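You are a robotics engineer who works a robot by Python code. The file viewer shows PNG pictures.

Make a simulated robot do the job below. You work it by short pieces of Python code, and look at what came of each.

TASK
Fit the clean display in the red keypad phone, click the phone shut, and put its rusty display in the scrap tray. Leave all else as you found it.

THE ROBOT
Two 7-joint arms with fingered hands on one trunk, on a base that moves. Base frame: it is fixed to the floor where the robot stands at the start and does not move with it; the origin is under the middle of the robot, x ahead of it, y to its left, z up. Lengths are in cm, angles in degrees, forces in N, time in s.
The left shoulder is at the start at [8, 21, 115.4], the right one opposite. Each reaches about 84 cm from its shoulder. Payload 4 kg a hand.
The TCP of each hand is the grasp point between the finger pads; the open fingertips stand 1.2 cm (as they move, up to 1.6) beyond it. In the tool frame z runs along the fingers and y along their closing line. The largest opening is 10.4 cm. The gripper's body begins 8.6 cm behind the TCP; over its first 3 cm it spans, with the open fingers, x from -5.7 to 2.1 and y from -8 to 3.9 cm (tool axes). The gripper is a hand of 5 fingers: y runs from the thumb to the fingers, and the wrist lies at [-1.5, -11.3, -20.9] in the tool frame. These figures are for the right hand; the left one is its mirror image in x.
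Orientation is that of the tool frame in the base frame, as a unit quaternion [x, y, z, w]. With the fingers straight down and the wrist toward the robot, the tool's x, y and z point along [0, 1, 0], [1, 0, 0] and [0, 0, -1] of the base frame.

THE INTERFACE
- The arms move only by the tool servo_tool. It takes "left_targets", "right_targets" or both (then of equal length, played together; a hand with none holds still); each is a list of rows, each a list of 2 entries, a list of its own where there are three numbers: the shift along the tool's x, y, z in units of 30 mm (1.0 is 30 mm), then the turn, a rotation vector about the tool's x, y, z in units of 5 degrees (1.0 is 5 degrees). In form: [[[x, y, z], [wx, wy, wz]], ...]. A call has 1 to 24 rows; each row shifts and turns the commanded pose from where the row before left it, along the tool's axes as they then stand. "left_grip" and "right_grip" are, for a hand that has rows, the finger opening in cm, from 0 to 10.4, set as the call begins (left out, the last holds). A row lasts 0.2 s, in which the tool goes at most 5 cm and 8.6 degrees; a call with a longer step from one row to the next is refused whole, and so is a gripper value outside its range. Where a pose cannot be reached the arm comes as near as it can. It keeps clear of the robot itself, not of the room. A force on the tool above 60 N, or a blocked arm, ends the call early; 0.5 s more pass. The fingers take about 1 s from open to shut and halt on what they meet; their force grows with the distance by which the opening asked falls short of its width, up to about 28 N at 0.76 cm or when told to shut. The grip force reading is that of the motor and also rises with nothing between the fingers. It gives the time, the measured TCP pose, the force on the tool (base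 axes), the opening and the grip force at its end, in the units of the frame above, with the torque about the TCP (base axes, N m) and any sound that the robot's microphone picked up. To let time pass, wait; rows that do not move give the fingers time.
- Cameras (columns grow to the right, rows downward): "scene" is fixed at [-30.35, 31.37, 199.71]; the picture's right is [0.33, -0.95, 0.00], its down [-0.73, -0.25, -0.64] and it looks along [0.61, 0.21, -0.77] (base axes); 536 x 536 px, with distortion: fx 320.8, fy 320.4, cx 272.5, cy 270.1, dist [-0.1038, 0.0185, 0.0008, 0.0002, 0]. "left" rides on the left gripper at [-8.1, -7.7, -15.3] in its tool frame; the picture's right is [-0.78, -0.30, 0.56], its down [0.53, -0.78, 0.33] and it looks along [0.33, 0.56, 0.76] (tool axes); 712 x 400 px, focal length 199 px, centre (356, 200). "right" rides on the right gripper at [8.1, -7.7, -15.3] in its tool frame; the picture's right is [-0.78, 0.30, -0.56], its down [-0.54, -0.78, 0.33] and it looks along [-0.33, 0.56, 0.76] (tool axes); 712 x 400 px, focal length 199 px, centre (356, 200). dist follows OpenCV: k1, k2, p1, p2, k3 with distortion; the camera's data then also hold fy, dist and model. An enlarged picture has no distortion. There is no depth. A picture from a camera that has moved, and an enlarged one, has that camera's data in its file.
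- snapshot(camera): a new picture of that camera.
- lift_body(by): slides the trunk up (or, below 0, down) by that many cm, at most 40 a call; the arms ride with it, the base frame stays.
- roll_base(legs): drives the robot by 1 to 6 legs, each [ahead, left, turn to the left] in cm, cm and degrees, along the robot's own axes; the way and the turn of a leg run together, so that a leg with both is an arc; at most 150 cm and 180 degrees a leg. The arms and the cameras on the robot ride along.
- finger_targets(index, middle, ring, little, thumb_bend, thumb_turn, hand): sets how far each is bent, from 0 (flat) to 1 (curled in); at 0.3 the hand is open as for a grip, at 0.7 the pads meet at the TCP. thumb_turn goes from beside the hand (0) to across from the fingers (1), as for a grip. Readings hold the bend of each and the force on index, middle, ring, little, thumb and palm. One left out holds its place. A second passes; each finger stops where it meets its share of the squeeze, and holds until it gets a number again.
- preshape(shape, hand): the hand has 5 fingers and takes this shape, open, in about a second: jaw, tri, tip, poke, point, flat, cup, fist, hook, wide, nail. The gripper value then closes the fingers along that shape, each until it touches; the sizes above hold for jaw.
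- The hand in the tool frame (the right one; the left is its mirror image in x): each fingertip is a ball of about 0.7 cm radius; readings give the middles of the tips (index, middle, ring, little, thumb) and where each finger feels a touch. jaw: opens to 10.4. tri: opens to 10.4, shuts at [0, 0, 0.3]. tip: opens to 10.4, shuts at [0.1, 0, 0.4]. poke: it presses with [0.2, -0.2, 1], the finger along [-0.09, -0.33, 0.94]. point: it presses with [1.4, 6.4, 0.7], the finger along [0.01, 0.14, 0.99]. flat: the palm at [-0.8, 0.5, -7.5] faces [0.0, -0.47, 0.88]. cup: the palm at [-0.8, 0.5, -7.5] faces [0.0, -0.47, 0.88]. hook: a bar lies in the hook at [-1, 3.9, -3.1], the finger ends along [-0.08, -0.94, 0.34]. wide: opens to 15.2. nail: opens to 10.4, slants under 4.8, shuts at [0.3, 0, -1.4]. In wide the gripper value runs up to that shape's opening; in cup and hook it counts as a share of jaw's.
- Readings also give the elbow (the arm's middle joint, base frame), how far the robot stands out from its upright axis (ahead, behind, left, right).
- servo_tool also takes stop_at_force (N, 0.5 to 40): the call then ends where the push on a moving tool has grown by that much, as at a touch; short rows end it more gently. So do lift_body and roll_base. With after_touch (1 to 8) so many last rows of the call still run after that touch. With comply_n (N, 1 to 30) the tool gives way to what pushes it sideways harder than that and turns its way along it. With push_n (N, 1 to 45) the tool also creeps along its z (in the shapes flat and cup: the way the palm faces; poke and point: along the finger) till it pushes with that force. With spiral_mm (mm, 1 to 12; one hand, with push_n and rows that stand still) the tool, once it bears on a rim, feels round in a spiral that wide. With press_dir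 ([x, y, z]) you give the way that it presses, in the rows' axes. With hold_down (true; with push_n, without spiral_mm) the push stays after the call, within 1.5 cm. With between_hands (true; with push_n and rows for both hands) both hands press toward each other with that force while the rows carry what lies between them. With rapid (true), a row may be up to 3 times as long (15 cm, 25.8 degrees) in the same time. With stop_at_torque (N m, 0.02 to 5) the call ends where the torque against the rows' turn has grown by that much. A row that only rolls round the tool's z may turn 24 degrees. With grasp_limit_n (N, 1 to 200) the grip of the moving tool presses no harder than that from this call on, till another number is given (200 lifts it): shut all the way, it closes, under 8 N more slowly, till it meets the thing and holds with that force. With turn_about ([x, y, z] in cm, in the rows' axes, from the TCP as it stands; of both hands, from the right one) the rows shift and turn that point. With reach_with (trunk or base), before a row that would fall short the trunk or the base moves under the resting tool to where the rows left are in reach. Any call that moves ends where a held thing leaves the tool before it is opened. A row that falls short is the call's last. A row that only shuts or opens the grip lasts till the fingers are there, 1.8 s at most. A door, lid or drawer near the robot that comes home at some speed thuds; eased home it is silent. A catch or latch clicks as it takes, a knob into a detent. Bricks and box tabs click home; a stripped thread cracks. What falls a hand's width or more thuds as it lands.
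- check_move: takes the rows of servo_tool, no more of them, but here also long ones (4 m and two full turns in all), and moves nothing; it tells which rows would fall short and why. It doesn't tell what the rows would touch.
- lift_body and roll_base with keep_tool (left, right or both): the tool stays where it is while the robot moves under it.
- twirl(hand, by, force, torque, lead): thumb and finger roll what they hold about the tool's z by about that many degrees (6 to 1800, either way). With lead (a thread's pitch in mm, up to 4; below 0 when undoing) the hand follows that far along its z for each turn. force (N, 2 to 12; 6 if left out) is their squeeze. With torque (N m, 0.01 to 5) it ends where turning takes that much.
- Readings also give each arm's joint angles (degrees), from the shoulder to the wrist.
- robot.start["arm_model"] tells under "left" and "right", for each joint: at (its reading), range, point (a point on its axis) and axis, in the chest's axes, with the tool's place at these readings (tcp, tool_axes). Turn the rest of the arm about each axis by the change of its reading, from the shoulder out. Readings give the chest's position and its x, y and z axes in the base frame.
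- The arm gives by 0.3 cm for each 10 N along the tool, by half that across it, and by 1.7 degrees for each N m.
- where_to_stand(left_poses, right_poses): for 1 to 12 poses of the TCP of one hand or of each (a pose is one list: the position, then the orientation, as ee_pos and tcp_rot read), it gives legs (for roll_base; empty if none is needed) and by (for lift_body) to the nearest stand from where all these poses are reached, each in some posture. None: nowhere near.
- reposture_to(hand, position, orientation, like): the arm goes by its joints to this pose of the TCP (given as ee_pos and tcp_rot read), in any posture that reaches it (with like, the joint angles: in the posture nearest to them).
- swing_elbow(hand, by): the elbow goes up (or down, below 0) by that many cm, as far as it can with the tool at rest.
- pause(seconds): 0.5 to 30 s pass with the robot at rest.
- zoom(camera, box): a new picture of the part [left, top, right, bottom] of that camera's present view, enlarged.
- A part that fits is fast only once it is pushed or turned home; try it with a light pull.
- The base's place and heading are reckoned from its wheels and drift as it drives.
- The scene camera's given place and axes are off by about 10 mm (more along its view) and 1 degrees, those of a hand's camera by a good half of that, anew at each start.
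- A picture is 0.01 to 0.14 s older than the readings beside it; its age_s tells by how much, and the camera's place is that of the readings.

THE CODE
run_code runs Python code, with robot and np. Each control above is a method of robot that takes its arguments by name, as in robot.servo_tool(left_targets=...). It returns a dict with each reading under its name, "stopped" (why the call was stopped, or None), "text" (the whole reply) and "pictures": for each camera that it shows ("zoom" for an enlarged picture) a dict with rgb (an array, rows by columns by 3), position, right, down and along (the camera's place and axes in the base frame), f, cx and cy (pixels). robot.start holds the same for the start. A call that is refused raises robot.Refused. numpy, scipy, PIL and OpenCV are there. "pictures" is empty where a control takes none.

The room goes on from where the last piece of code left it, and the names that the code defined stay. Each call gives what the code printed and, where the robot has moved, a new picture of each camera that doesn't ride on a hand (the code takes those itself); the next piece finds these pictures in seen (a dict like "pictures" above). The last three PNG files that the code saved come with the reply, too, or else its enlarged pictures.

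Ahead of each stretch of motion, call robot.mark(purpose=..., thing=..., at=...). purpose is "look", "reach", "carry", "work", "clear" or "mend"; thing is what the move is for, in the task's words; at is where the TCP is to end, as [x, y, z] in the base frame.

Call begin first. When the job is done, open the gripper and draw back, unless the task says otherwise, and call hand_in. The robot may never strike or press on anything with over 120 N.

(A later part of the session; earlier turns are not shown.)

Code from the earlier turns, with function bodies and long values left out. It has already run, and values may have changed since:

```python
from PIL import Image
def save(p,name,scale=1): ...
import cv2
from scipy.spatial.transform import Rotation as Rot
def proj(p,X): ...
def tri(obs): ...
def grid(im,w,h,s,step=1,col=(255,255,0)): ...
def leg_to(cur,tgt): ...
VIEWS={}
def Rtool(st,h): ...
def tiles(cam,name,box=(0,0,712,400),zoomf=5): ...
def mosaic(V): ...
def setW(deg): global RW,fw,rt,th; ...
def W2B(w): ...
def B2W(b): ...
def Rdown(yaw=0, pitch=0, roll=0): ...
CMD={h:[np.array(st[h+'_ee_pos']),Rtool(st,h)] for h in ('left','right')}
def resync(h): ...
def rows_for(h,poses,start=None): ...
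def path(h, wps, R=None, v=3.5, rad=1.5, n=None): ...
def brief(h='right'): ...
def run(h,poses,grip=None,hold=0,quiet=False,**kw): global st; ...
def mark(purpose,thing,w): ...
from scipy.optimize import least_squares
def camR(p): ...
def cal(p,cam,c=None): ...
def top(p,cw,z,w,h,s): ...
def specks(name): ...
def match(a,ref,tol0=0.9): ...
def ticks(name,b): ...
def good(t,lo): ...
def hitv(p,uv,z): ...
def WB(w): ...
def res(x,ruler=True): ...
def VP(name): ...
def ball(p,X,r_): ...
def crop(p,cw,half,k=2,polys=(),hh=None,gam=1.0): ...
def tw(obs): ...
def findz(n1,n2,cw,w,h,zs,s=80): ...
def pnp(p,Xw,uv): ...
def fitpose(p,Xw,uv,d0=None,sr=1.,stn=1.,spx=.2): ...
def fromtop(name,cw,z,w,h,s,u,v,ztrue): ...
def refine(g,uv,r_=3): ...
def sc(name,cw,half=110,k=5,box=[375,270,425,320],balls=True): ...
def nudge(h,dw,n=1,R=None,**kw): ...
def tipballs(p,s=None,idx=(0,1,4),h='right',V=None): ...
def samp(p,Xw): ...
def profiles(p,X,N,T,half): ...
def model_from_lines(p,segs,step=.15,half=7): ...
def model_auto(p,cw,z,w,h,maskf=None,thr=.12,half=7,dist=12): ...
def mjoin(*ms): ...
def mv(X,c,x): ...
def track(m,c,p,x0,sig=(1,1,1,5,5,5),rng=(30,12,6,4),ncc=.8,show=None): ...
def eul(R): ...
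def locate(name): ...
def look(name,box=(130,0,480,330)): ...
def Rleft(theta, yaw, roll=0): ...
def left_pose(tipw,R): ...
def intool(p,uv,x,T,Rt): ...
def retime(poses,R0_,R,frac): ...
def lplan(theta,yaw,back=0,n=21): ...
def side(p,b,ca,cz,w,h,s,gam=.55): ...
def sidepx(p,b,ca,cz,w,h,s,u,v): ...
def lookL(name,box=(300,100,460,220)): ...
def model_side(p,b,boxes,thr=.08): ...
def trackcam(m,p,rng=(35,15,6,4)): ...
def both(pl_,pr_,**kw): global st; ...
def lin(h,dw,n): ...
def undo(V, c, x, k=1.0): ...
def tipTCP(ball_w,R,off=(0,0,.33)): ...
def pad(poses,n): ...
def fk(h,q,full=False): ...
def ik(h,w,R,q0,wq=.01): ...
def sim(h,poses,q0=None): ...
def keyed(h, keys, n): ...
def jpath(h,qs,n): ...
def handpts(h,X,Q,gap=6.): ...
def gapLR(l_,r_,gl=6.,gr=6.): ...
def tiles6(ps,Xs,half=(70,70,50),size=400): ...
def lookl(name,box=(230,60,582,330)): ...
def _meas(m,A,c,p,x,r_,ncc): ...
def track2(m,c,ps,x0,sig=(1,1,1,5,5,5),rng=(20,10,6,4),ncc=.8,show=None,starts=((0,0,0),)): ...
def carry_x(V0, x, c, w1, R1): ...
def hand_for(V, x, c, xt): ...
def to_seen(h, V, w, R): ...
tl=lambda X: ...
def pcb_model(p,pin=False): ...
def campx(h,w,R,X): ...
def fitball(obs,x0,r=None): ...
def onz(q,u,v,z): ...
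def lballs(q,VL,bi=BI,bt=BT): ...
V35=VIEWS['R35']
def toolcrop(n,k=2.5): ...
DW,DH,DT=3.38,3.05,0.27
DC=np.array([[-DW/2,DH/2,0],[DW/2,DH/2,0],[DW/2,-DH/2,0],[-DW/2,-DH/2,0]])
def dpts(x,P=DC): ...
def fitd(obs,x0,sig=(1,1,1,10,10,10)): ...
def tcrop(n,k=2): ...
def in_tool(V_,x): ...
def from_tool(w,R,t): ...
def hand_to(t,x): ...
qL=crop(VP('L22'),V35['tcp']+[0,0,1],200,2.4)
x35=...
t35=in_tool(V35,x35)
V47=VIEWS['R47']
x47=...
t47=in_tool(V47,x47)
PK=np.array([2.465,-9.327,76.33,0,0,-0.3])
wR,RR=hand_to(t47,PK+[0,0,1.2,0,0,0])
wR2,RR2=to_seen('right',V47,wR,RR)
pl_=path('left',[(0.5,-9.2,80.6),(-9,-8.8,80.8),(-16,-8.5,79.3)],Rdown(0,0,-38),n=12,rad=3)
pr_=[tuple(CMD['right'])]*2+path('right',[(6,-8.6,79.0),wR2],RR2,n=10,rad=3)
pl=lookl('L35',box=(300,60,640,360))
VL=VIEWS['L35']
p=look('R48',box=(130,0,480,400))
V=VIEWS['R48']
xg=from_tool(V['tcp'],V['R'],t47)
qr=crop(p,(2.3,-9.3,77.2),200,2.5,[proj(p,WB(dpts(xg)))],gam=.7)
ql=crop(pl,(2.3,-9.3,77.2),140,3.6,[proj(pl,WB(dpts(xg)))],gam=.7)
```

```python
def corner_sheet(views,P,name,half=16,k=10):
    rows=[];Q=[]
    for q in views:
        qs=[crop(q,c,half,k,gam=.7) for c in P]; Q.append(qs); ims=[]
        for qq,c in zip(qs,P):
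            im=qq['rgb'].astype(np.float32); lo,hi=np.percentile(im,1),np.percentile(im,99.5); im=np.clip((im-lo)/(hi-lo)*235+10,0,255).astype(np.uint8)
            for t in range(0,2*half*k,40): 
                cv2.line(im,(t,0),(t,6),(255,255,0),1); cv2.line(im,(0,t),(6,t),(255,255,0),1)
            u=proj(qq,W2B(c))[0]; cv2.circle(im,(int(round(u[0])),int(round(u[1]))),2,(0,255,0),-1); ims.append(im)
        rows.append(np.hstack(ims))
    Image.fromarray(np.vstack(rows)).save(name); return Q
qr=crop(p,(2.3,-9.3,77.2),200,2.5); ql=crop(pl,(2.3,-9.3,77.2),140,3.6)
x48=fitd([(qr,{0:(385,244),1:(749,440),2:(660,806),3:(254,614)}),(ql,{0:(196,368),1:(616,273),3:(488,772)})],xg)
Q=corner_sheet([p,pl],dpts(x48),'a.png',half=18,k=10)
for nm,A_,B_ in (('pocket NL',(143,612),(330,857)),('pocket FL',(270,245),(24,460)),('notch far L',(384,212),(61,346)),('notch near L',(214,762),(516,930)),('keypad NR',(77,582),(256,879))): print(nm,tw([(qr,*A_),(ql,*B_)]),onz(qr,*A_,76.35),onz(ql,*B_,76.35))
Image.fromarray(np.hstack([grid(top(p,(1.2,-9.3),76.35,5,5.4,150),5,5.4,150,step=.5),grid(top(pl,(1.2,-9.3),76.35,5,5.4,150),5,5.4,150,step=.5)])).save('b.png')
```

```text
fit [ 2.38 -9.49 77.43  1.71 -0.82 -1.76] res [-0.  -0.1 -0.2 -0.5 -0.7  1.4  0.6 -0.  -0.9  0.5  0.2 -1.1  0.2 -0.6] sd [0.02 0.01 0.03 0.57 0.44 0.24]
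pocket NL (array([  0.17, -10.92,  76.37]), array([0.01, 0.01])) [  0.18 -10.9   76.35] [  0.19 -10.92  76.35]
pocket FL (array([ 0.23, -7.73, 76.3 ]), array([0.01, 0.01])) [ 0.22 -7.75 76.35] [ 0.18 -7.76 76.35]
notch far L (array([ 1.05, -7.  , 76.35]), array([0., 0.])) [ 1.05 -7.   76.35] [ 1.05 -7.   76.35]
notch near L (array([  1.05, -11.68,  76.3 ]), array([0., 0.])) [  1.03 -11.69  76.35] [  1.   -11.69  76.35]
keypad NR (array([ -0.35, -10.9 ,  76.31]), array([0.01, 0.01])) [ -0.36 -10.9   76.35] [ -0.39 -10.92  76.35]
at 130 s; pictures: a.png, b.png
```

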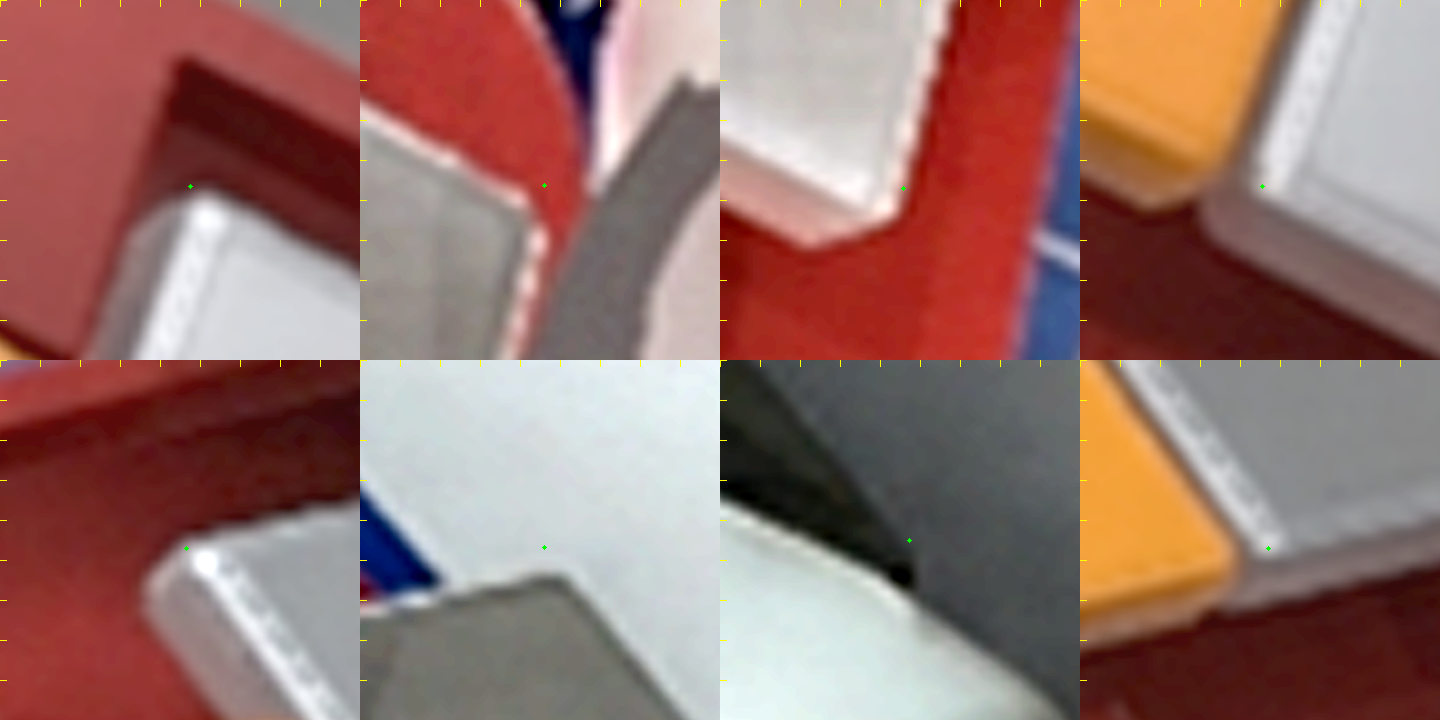

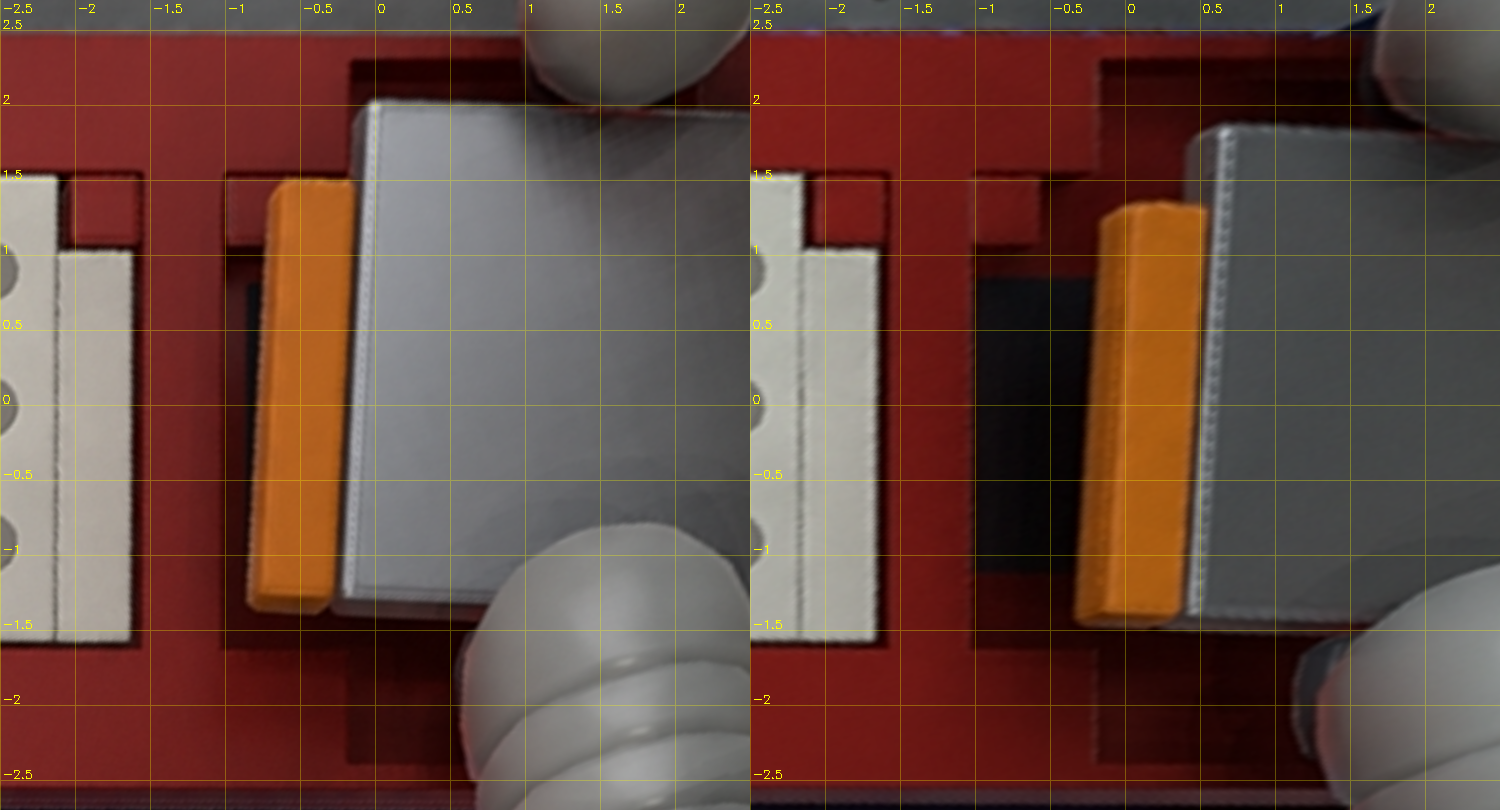

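```python
t48=in_tool(V,x48+[0,-0.015,0,0,0,0])
PK=np.array([2.46,-9.328,76.32,0,0,-0.45])
wR,RR=hand_to(t48,PK+[0,0,0.47,0.7,0,0]); print(wR,eul(RR))
mark('carry','clean display',wR-[0,0,0.3])
w,R=to_seen('right',V,wR,RR)
run('right',path('right',[w],R,n=3),hold=1)
pl=lookl('L36',box=(300,60,640,360)); VL=VIEWS['L36']
p=look('R49',box=(130,0,480,400)); V=VIEWS['R49']
xg=from_tool(V['tcp'],V['R'],t48); print(xg)
qr=crop(p,(2.3,-9.3,76.7),200,2.5,gam=.7); ql=crop(pl,(2.3,-9.3,76.7),140,3.6,gam=.7)
save(qr,'a.png'); save(ql,'b.png'); Q=corner_sheet([p,pl],dpts(xg),'c.png',half=18,k=10)
```

```text
[ 2.24 -9.27 76.01] [-0.16  6.67 -1.46]
right t 130.6 W [ 2.26 -9.24 75.9 ] cmd [ 1.87 -8.94 76.  ] pitch/roll/yaw [-0.15  6.37 -1.31] F_W [-0.48 -0.77  0.1 ] T_W [ 0.   -0.01  0.  ] gap 2.54 gf 5.0 ff [4.2, 0.1, 0.0, 0.0, 4.1, 0.1] stopped None
  tips [[0.22, 2.04, -1.34], [-0.99, -0.29, -5.72], [-2.54, -0.51, -6.45], [-3.53, -0.68, -6.81], [0.3, -2.2, -1.42]] joints [-4.4, -6.4, -16.3, 113.3, -10.1, -70.7, 23.6]
  > right_touch: [[-0.17, 1.49, -0.87], -, -, -, [-0.11, -1.64, -0.73]]
  > right joints allow a turn about the tool's z of: [70.0, -230.0]
L36 specks 28 err 0.06 tcp read [-15.92  -8.62  79.18] seen [-15.84  -8.71  79.16] eul [ -0.22 -37.63   0.16]
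R49 specks 25 err 0.04 tcp read [ 2.26 -9.24 75.9 ] seen [ 2.24 -9.24 75.96] eul [-0.15  6.4  -1.36]
[ 2.46 -9.29 76.74  0.7  -0.27 -0.36]
at 131 s; pictures: scene, a.png, b.png, c.png
```

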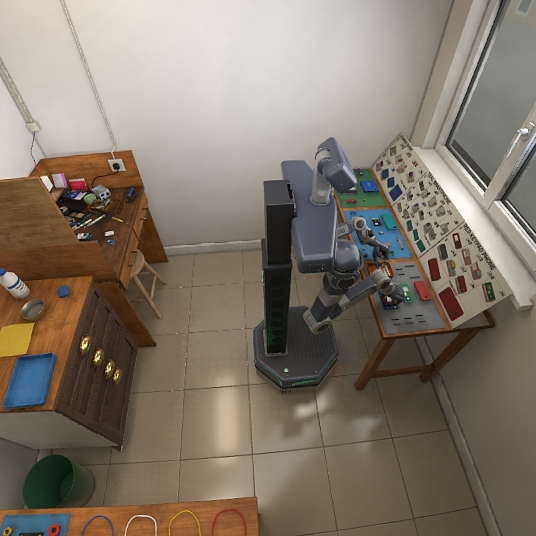

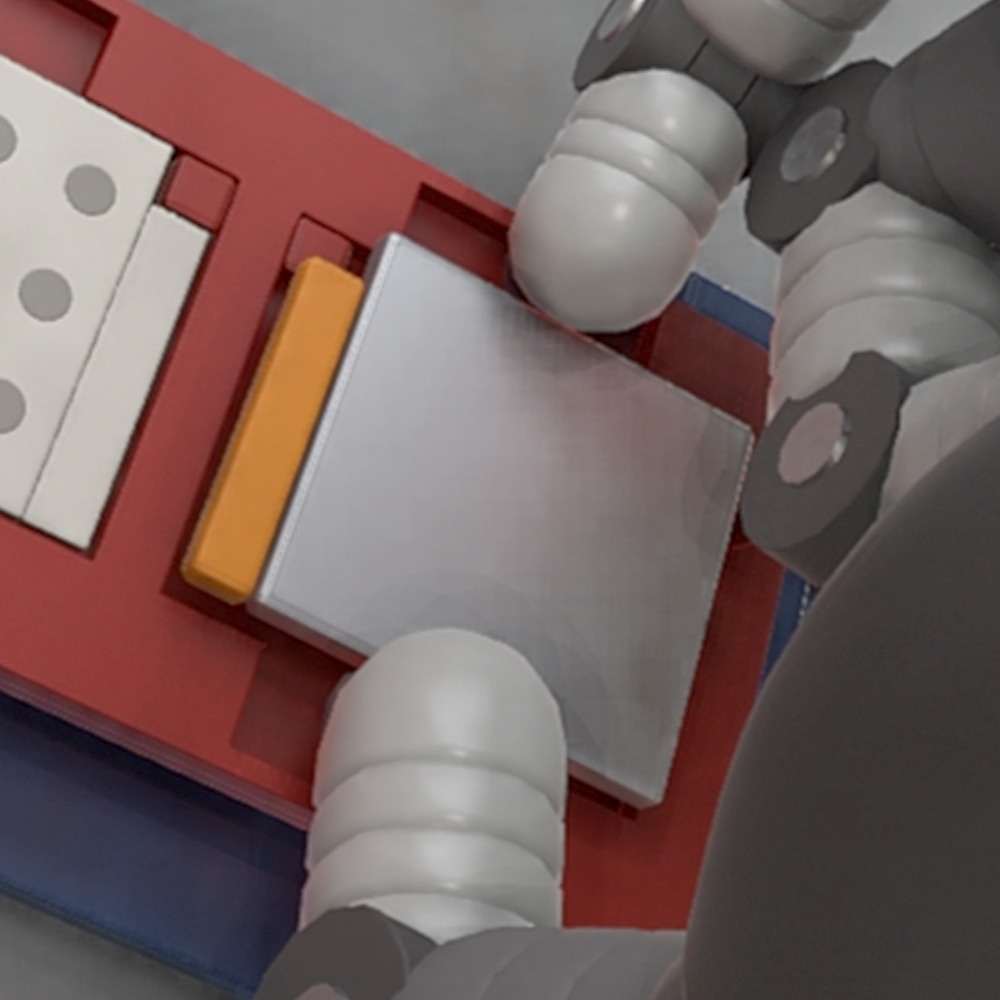

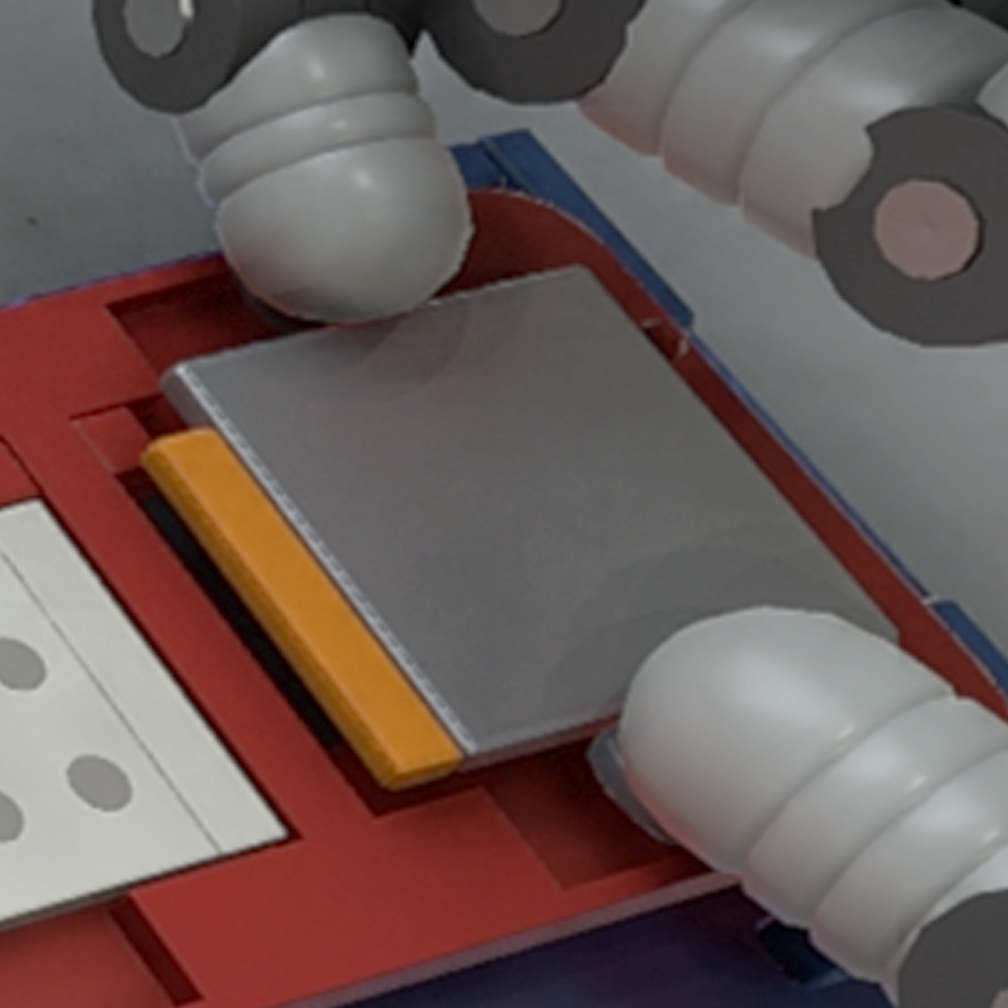

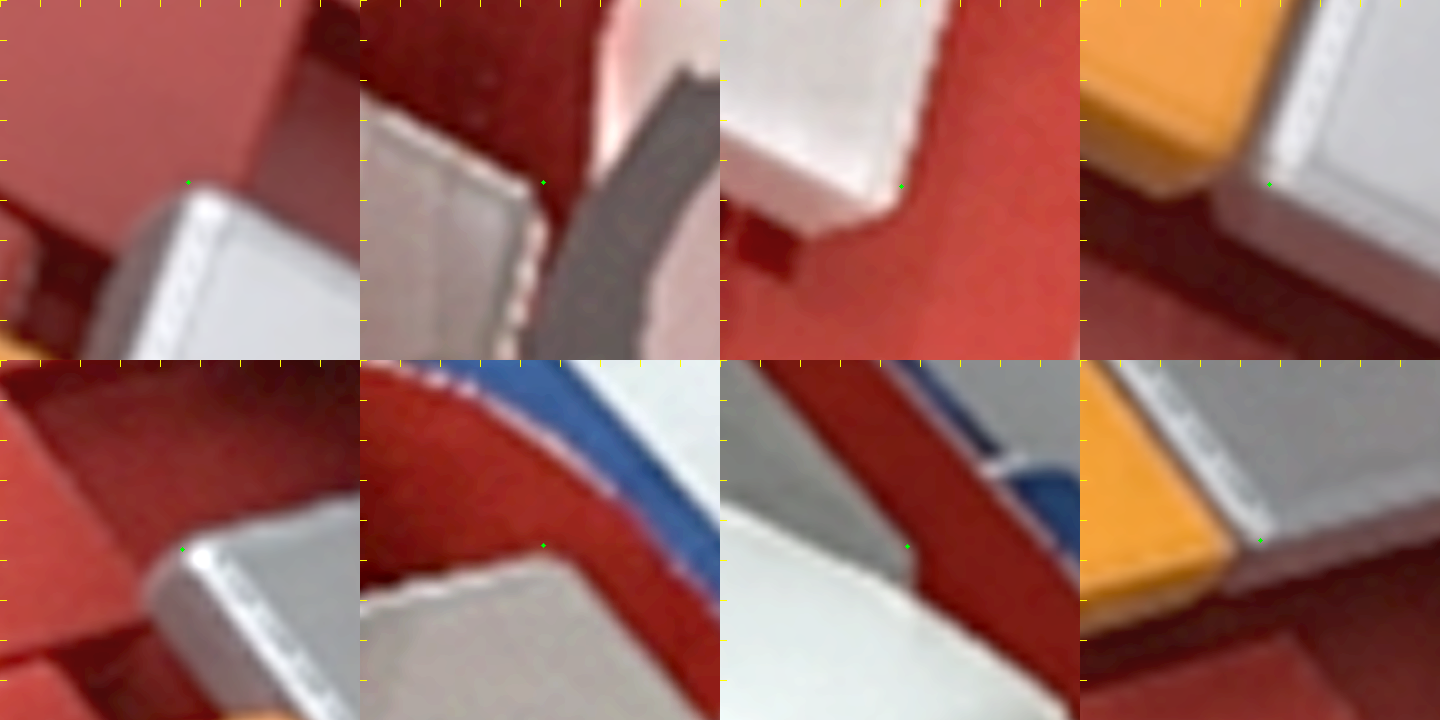

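```python
nudge('right',(0,-0.035,-0.1),1,quiet=True)
nudge('right',(0,0,-0.35),4,stop_at_force=1.5)
pl=lookl('L37',box=(300,60,640,360)); VL=VIEWS['L37']
p=look('R50',box=(130,0,480,400)); V=VIEWS['R50']
xg=from_tool(V['tcp'],V['R'],t48); print(xg)
qr=crop(p,(2.3,-9.3,76.7),200,2.5,gam=.7); ql=crop(pl,(2.3,-9.3,76.7),140,3.6,gam=.7)
save(qr,'a.png'); save(ql,'b.png'); Q=corner_sheet([p,pl],dpts(xg),'c.png',half=18,k=10)
```

```text
right t 132.6 W [ 2.08 -9.28 75.76] cmd [ 2.08 -9.28 75.76] pitch/roll/yaw [-0.04  6.34 -1.3 ] F_W [-0.05  0.36  1.  ] T_W [-0.02 -0.04  0.02] gap 2.54 gf 4.9 ff [4.2, 0.0, 0.0, 0.0, 4.2, 0.0] stopped stopped in row 4 (right hand): the force on the tool changed by as much as was asked; the commanded pose now lies on the row's line, as far along as the tool got
  tips [[0.22, 2.04, -1.34], [-0.99, -0.29, -5.72], [-2.54, -0.51, -6.45], [-3.53, -0.68, -6.81], [0.3, -2.2, -1.42]] joints [-4.6, -6.5, -16.5, 113.0, -10.4, -70.3, 24.0]
  > right_touch: [[-0.22, 1.53, -0.85], -, -, -, [-0.1, -1.63, -0.66]]
  > right joints allow a turn about the tool's z of: [70.0, -230.0]
  > stopped in row 4 (right hand): the force on the tool changed by as much as was asked; the commanded pose now lies on the row's line, as far along as the tool got
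L37 specks 29 err 0.06 tcp read [-15.93  -8.6   79.17] seen [-15.84  -8.7   79.14] eul [ -0.23 -37.63   0.17]
R50 specks 24 err 0.04 tcp read [ 2.08 -9.28 75.76] seen [ 2.09 -9.26 75.75] eul [-0.13  6.37 -1.37]
[ 2.3  -9.31 76.53  0.73 -0.3  -0.36]
at 133 s; pictures: scene, a.png, b.png, c.png
```

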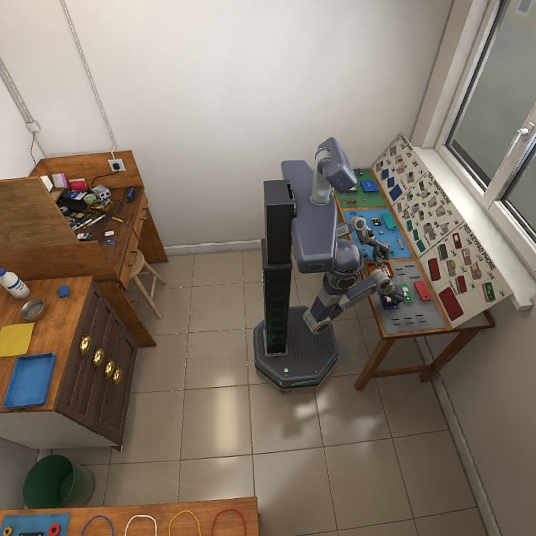

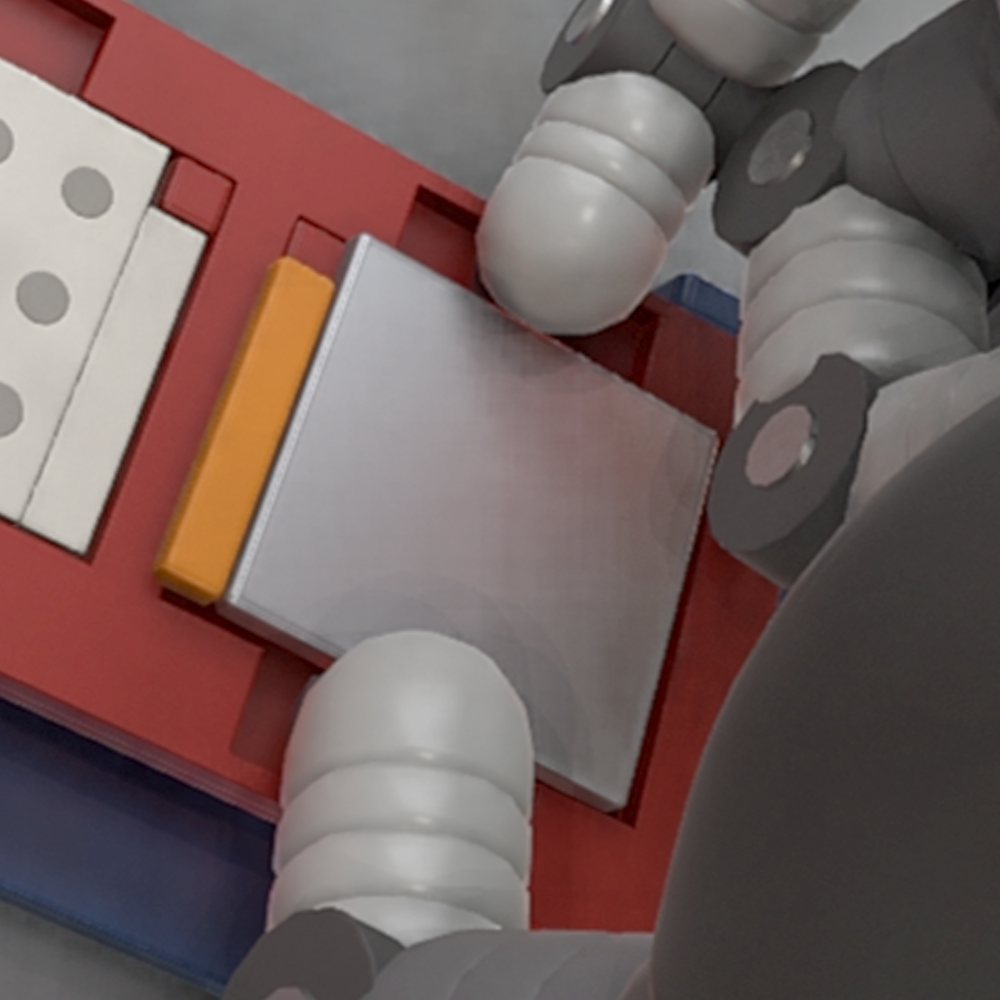

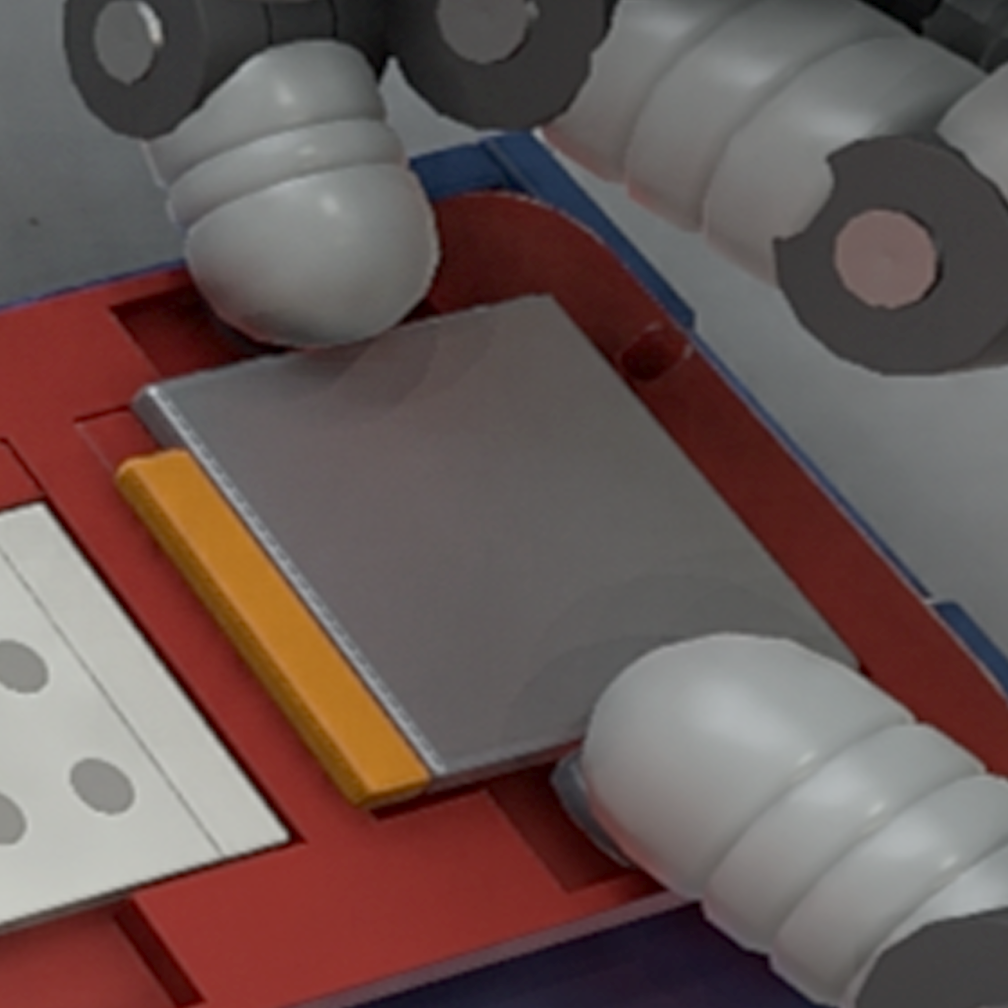

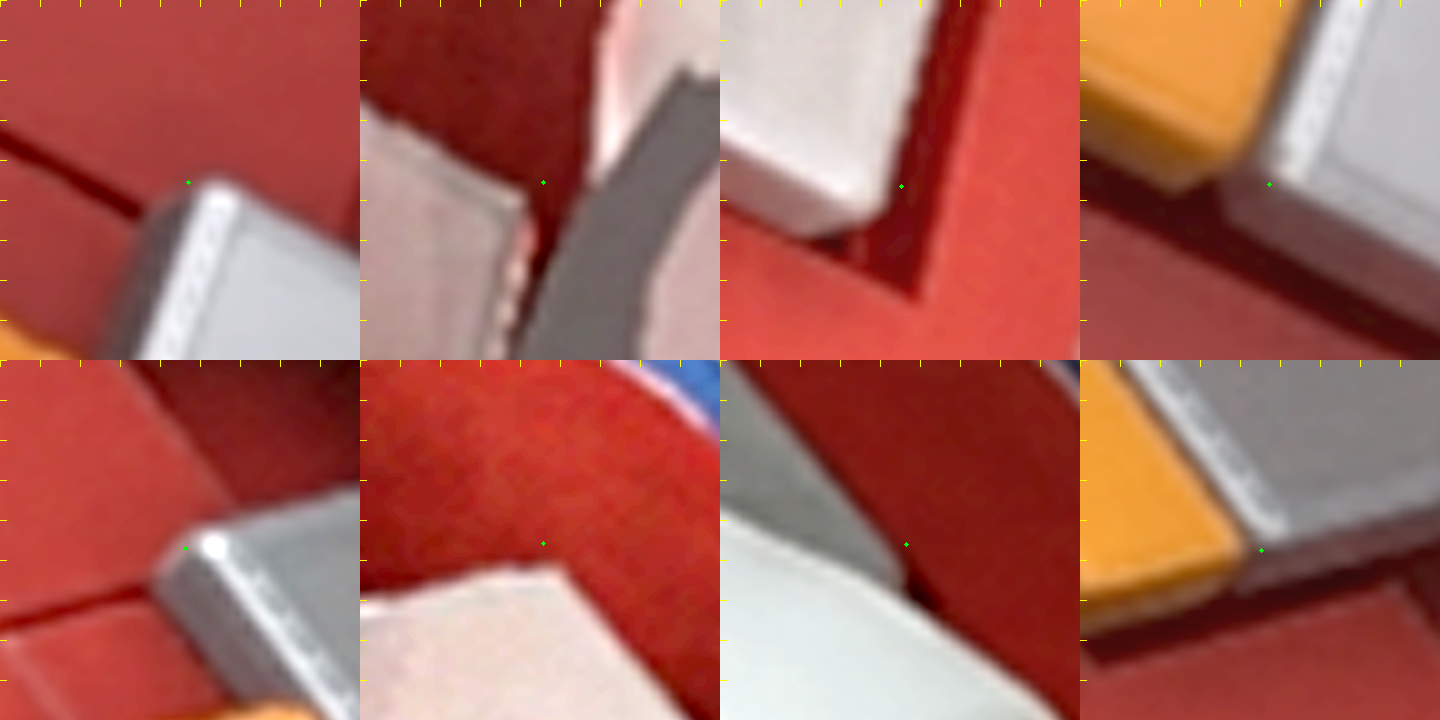

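```python
nudge('right',(0.16,-0.015,0.02),2,hold=1)
def peek(nl,nr,t=None,c=(2.3,-9.3,76.7)):
    global pl,VL,p,V,xg,qr,ql
    pl=lookl(nl,box=(300,60,640,360)); VL=VIEWS[nl]
    p=look(nr,box=(130,0,480,400)); V=VIEWS[nr]
    qr=crop(p,c,200,2.5,gam=.7); ql=crop(pl,c,140,3.6,gam=.7)
    save(qr,'a.png'); save(ql,'b.png')
    if t is not None:
        xg=from_tool(V['tcp'],V['R'],t); print(xg)
peek('L38','R51',t48)
```

```text
right t 133.2 W [ 2.2  -9.4  75.72] cmd [ 2.24 -9.3  75.78] pitch/roll/yaw [-0.04  6.34 -1.3 ] F_W [-1.02 -0.51  1.1 ] T_W [-0.01 -0.   -0.01] gap 2.54 gf 4.6 ff [4.4, 0.0, 0.0, 0.0, 4.5, 0.1] stopped None
  tips [[0.22, 2.04, -1.34], [-0.99, -0.29, -5.72], [-2.54, -0.51, -6.45], [-3.53, -0.68, -6.81], [0.3, -2.2, -1.42]] joints [-4.5, -6.6, -16.4, 113.0, -10.3, -70.1, 23.8]
  > right_touch: [[-0.24, 1.39, -0.81], -, -, -, [-0.11, -1.79, -0.73]]
  > right joints allow a turn about the tool's z of: [70.0, -230.0]
L38 specks 29 err 0.05 tcp read [-15.93  -8.6   79.17] seen [-15.84  -8.7   79.15] eul [ -0.23 -37.64   0.17]
R51 specks 25 err 0.04 tcp read [ 2.2  -9.4  75.72] seen [ 2.17 -9.29 75.72] eul [-0.1   6.39 -1.37]
[ 2.38 -9.34 76.5   0.75 -0.29 -0.37]
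at 133 s; pictures: scene, a.png, b.png
```

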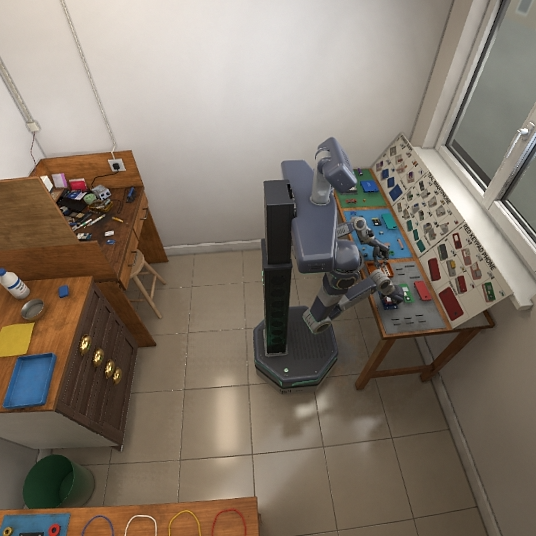

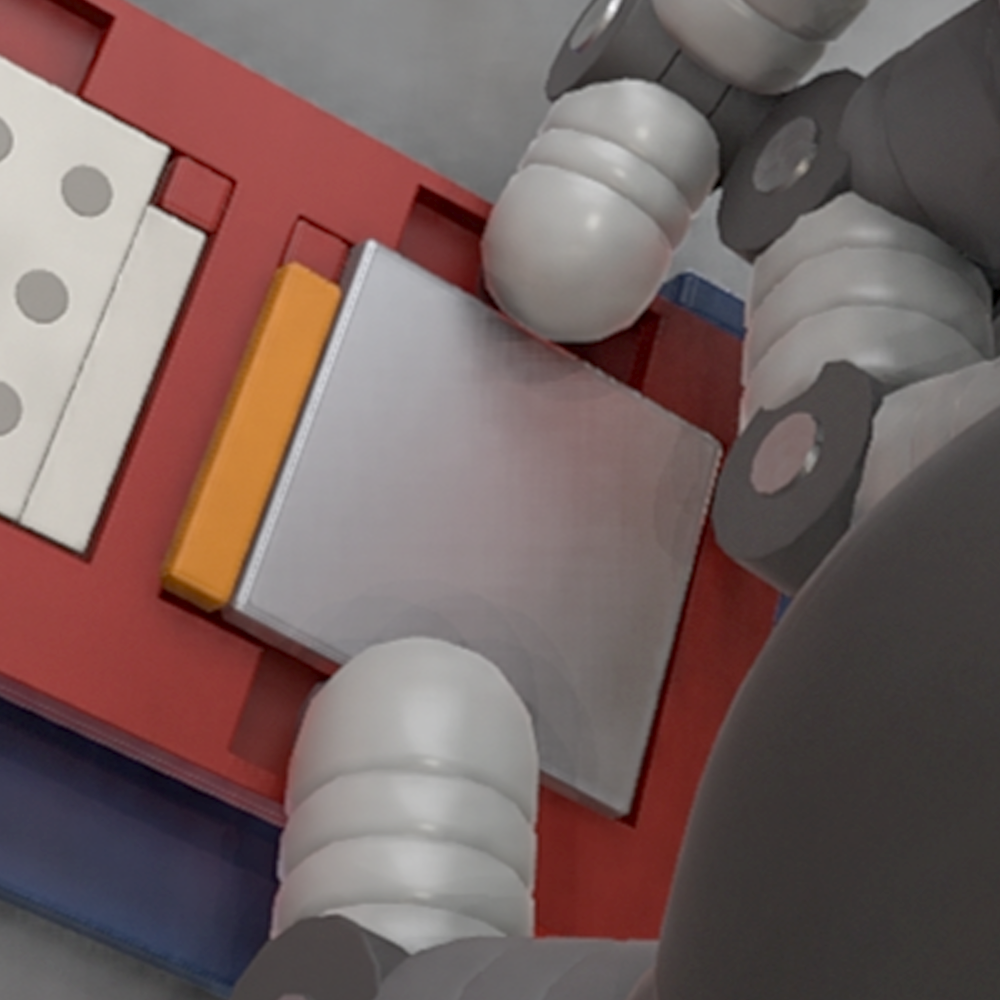

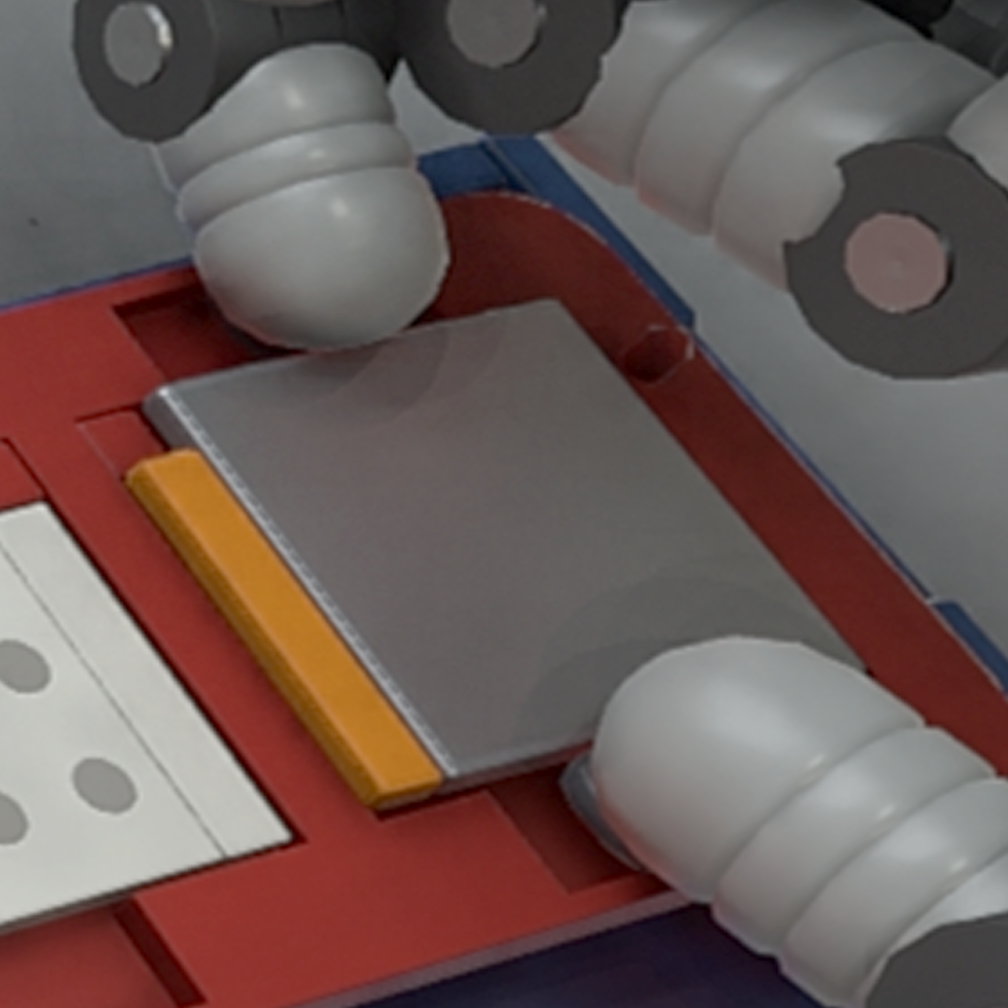

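```python
nudge('right',(0.11,0.01,0),1,hold=1)
peek('L39','R52',t48)
```

```text
right t 133.8 W [ 2.36 -9.38 75.7 ] cmd [ 2.35 -9.29 75.78] pitch/roll/yaw [-0.04  6.34 -1.3 ] F_W [-0.44 -0.45  0.8 ] T_W [-0.02  0.01  0.  ] gap 2.55 gf 4.7 ff [5.4, 0.0, 0.0, 0.0, 5.8, 0.0] stopped None
  tips [[0.22, 2.04, -1.34], [-0.99, -0.29, -5.72], [-2.54, -0.51, -6.45], [-3.53, -0.68, -6.81], [0.23, -2.22, -1.45]] joints [-4.4, -6.8, -16.2, 113.2, -10.2, -70.0, 23.5]
  > right_touch: [[-0.15, 1.55, -0.77], -, -, -, [-0.13, -1.7, -0.68]]
  > right joints allow a turn about the tool's z of: [70.0, -230.0]
L39 specks 29 err 0.05 tcp read [-15.93  -8.6   79.17] seen [-15.84  -8.7   79.15] eul [ -0.23 -37.64   0.17]
R52 specks 25 err 0.03 tcp read [ 2.36 -9.38 75.7 ] seen [ 2.28 -9.33 75.72] eul [-0.09  6.39 -1.35]
[ 2.5  -9.39 76.5   0.76 -0.28 -0.35]
at 134 s; pictures: scene, a.png, b.png
```

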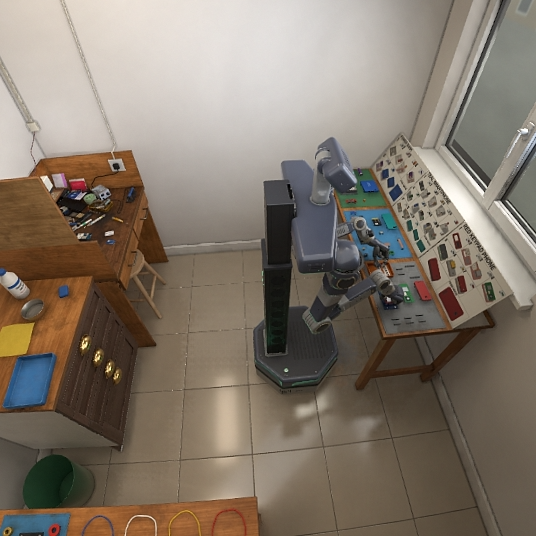

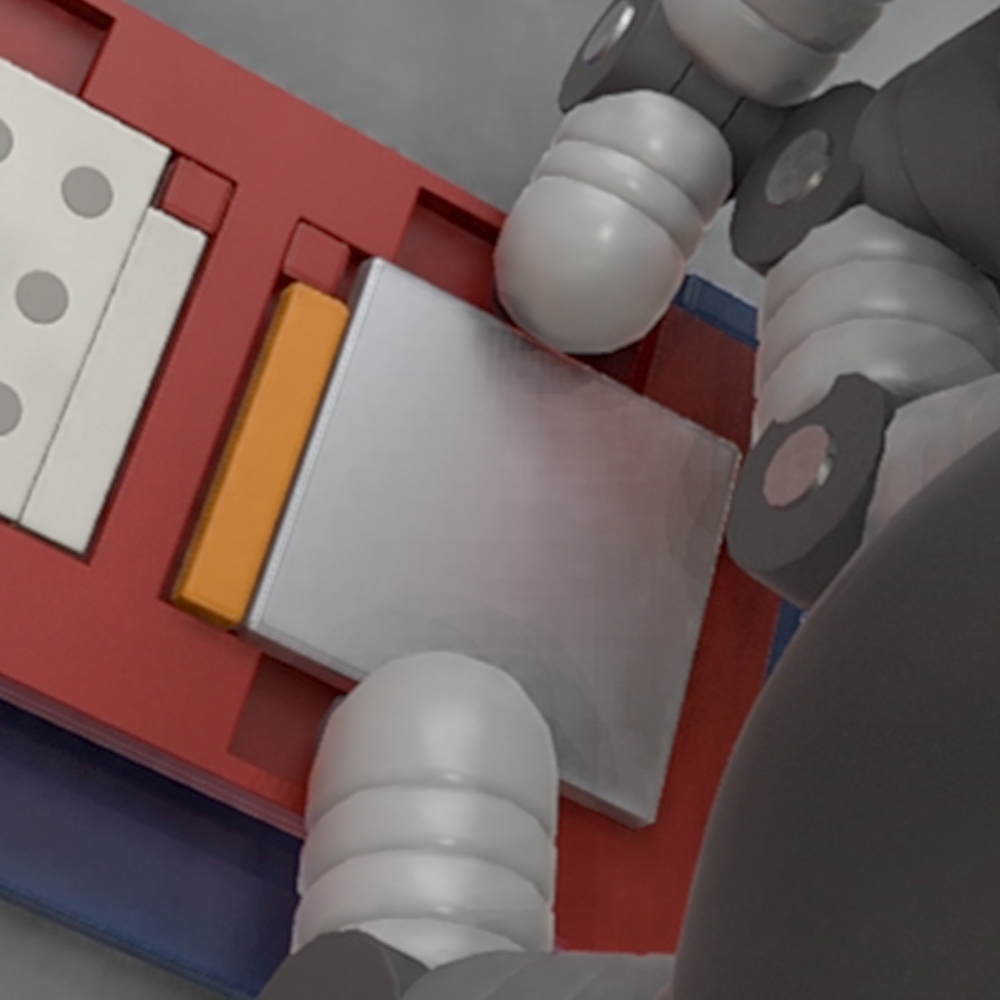

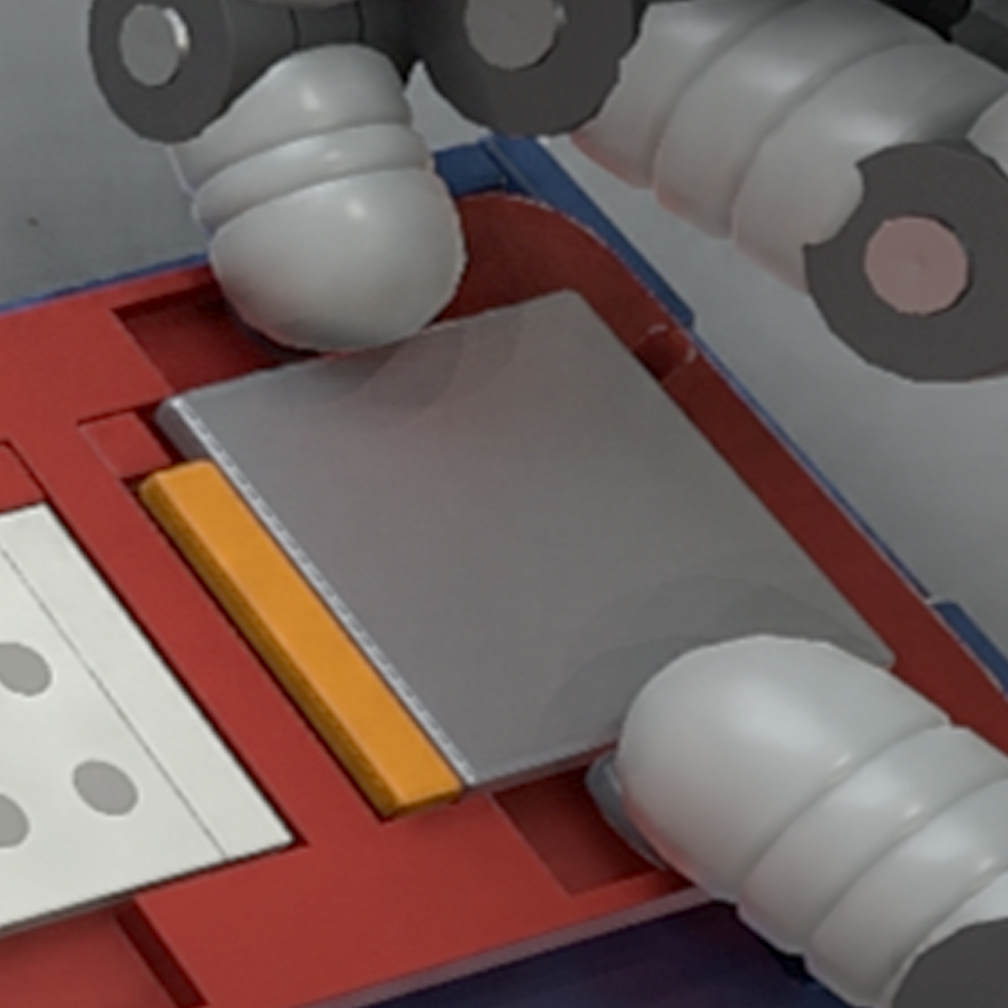

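```python
x52=fitd([(qr,{0:(376,254),1:(745,451),2:(655,817),3:(246,626)}),(ql,{0:(173,395),1:(573,286),2:(895,655),3:(473,781)})],xg)
print('bottom corners',dpts(x52,DC-[0,0,DT]))
q51=crop(VP('R51'),(2.3,-9.3,76.7),200,2.5); q38=crop(VP('L38'),(2.3,-9.3,76.7),140,3.6)
print('pocket NR in R51',onz(q51,634,826,76.32),'NL',onz(q51,160,595,76.32),onz(q38,378,820,76.32))
print('now NL',onz(qr,162,598,76.32),onz(ql,383,823,76.32),'FL',onz(qr,301,219,76.32),onz(ql,79,424,76.32))
print('keypad NR now',onz(qr,90,561,76.32),onz(ql,305,845,76.32),'before',onz(q51,90,560,76.32),onz(q38,303,842,76.32))
Q=corner_sheet([p,pl],dpts(x52),'c.png',half=22,k=8)
```

```text
fit [ 2.52 -9.4  76.53  0.52 -0.82 -0.23] res [ 0.2  0.2 -0.9 -1.4 -0.3  0.9  1.  -0.3  0.   0.5  1.   0.3  0.  -0.3 -0.6  0.1] sd [0.02 0.01 0.02 0.48 0.41 0.22]
bottom corners [[  0.84  -7.86  76.25]
 [  4.22  -7.88  76.3 ]
 [  4.21 -10.92  76.27]
 [  0.83 -10.91  76.22]]
pocket NR in R51 [  4.18 -10.95  76.32] NL [  0.2  -10.92  76.32] [  0.2  -10.93  76.32]
now NL [  0.22 -10.94  76.32] [  0.22 -10.96  76.32] FL [ 0.24 -7.79 76.32] [ 0.24 -7.79 76.32]
keypad NR now [ -0.35 -10.92  76.32] [ -0.38 -10.95  76.32] before [ -0.35 -10.91  76.32] [ -0.38 -10.93  76.32]
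at 134 s; pictures: c.png
```

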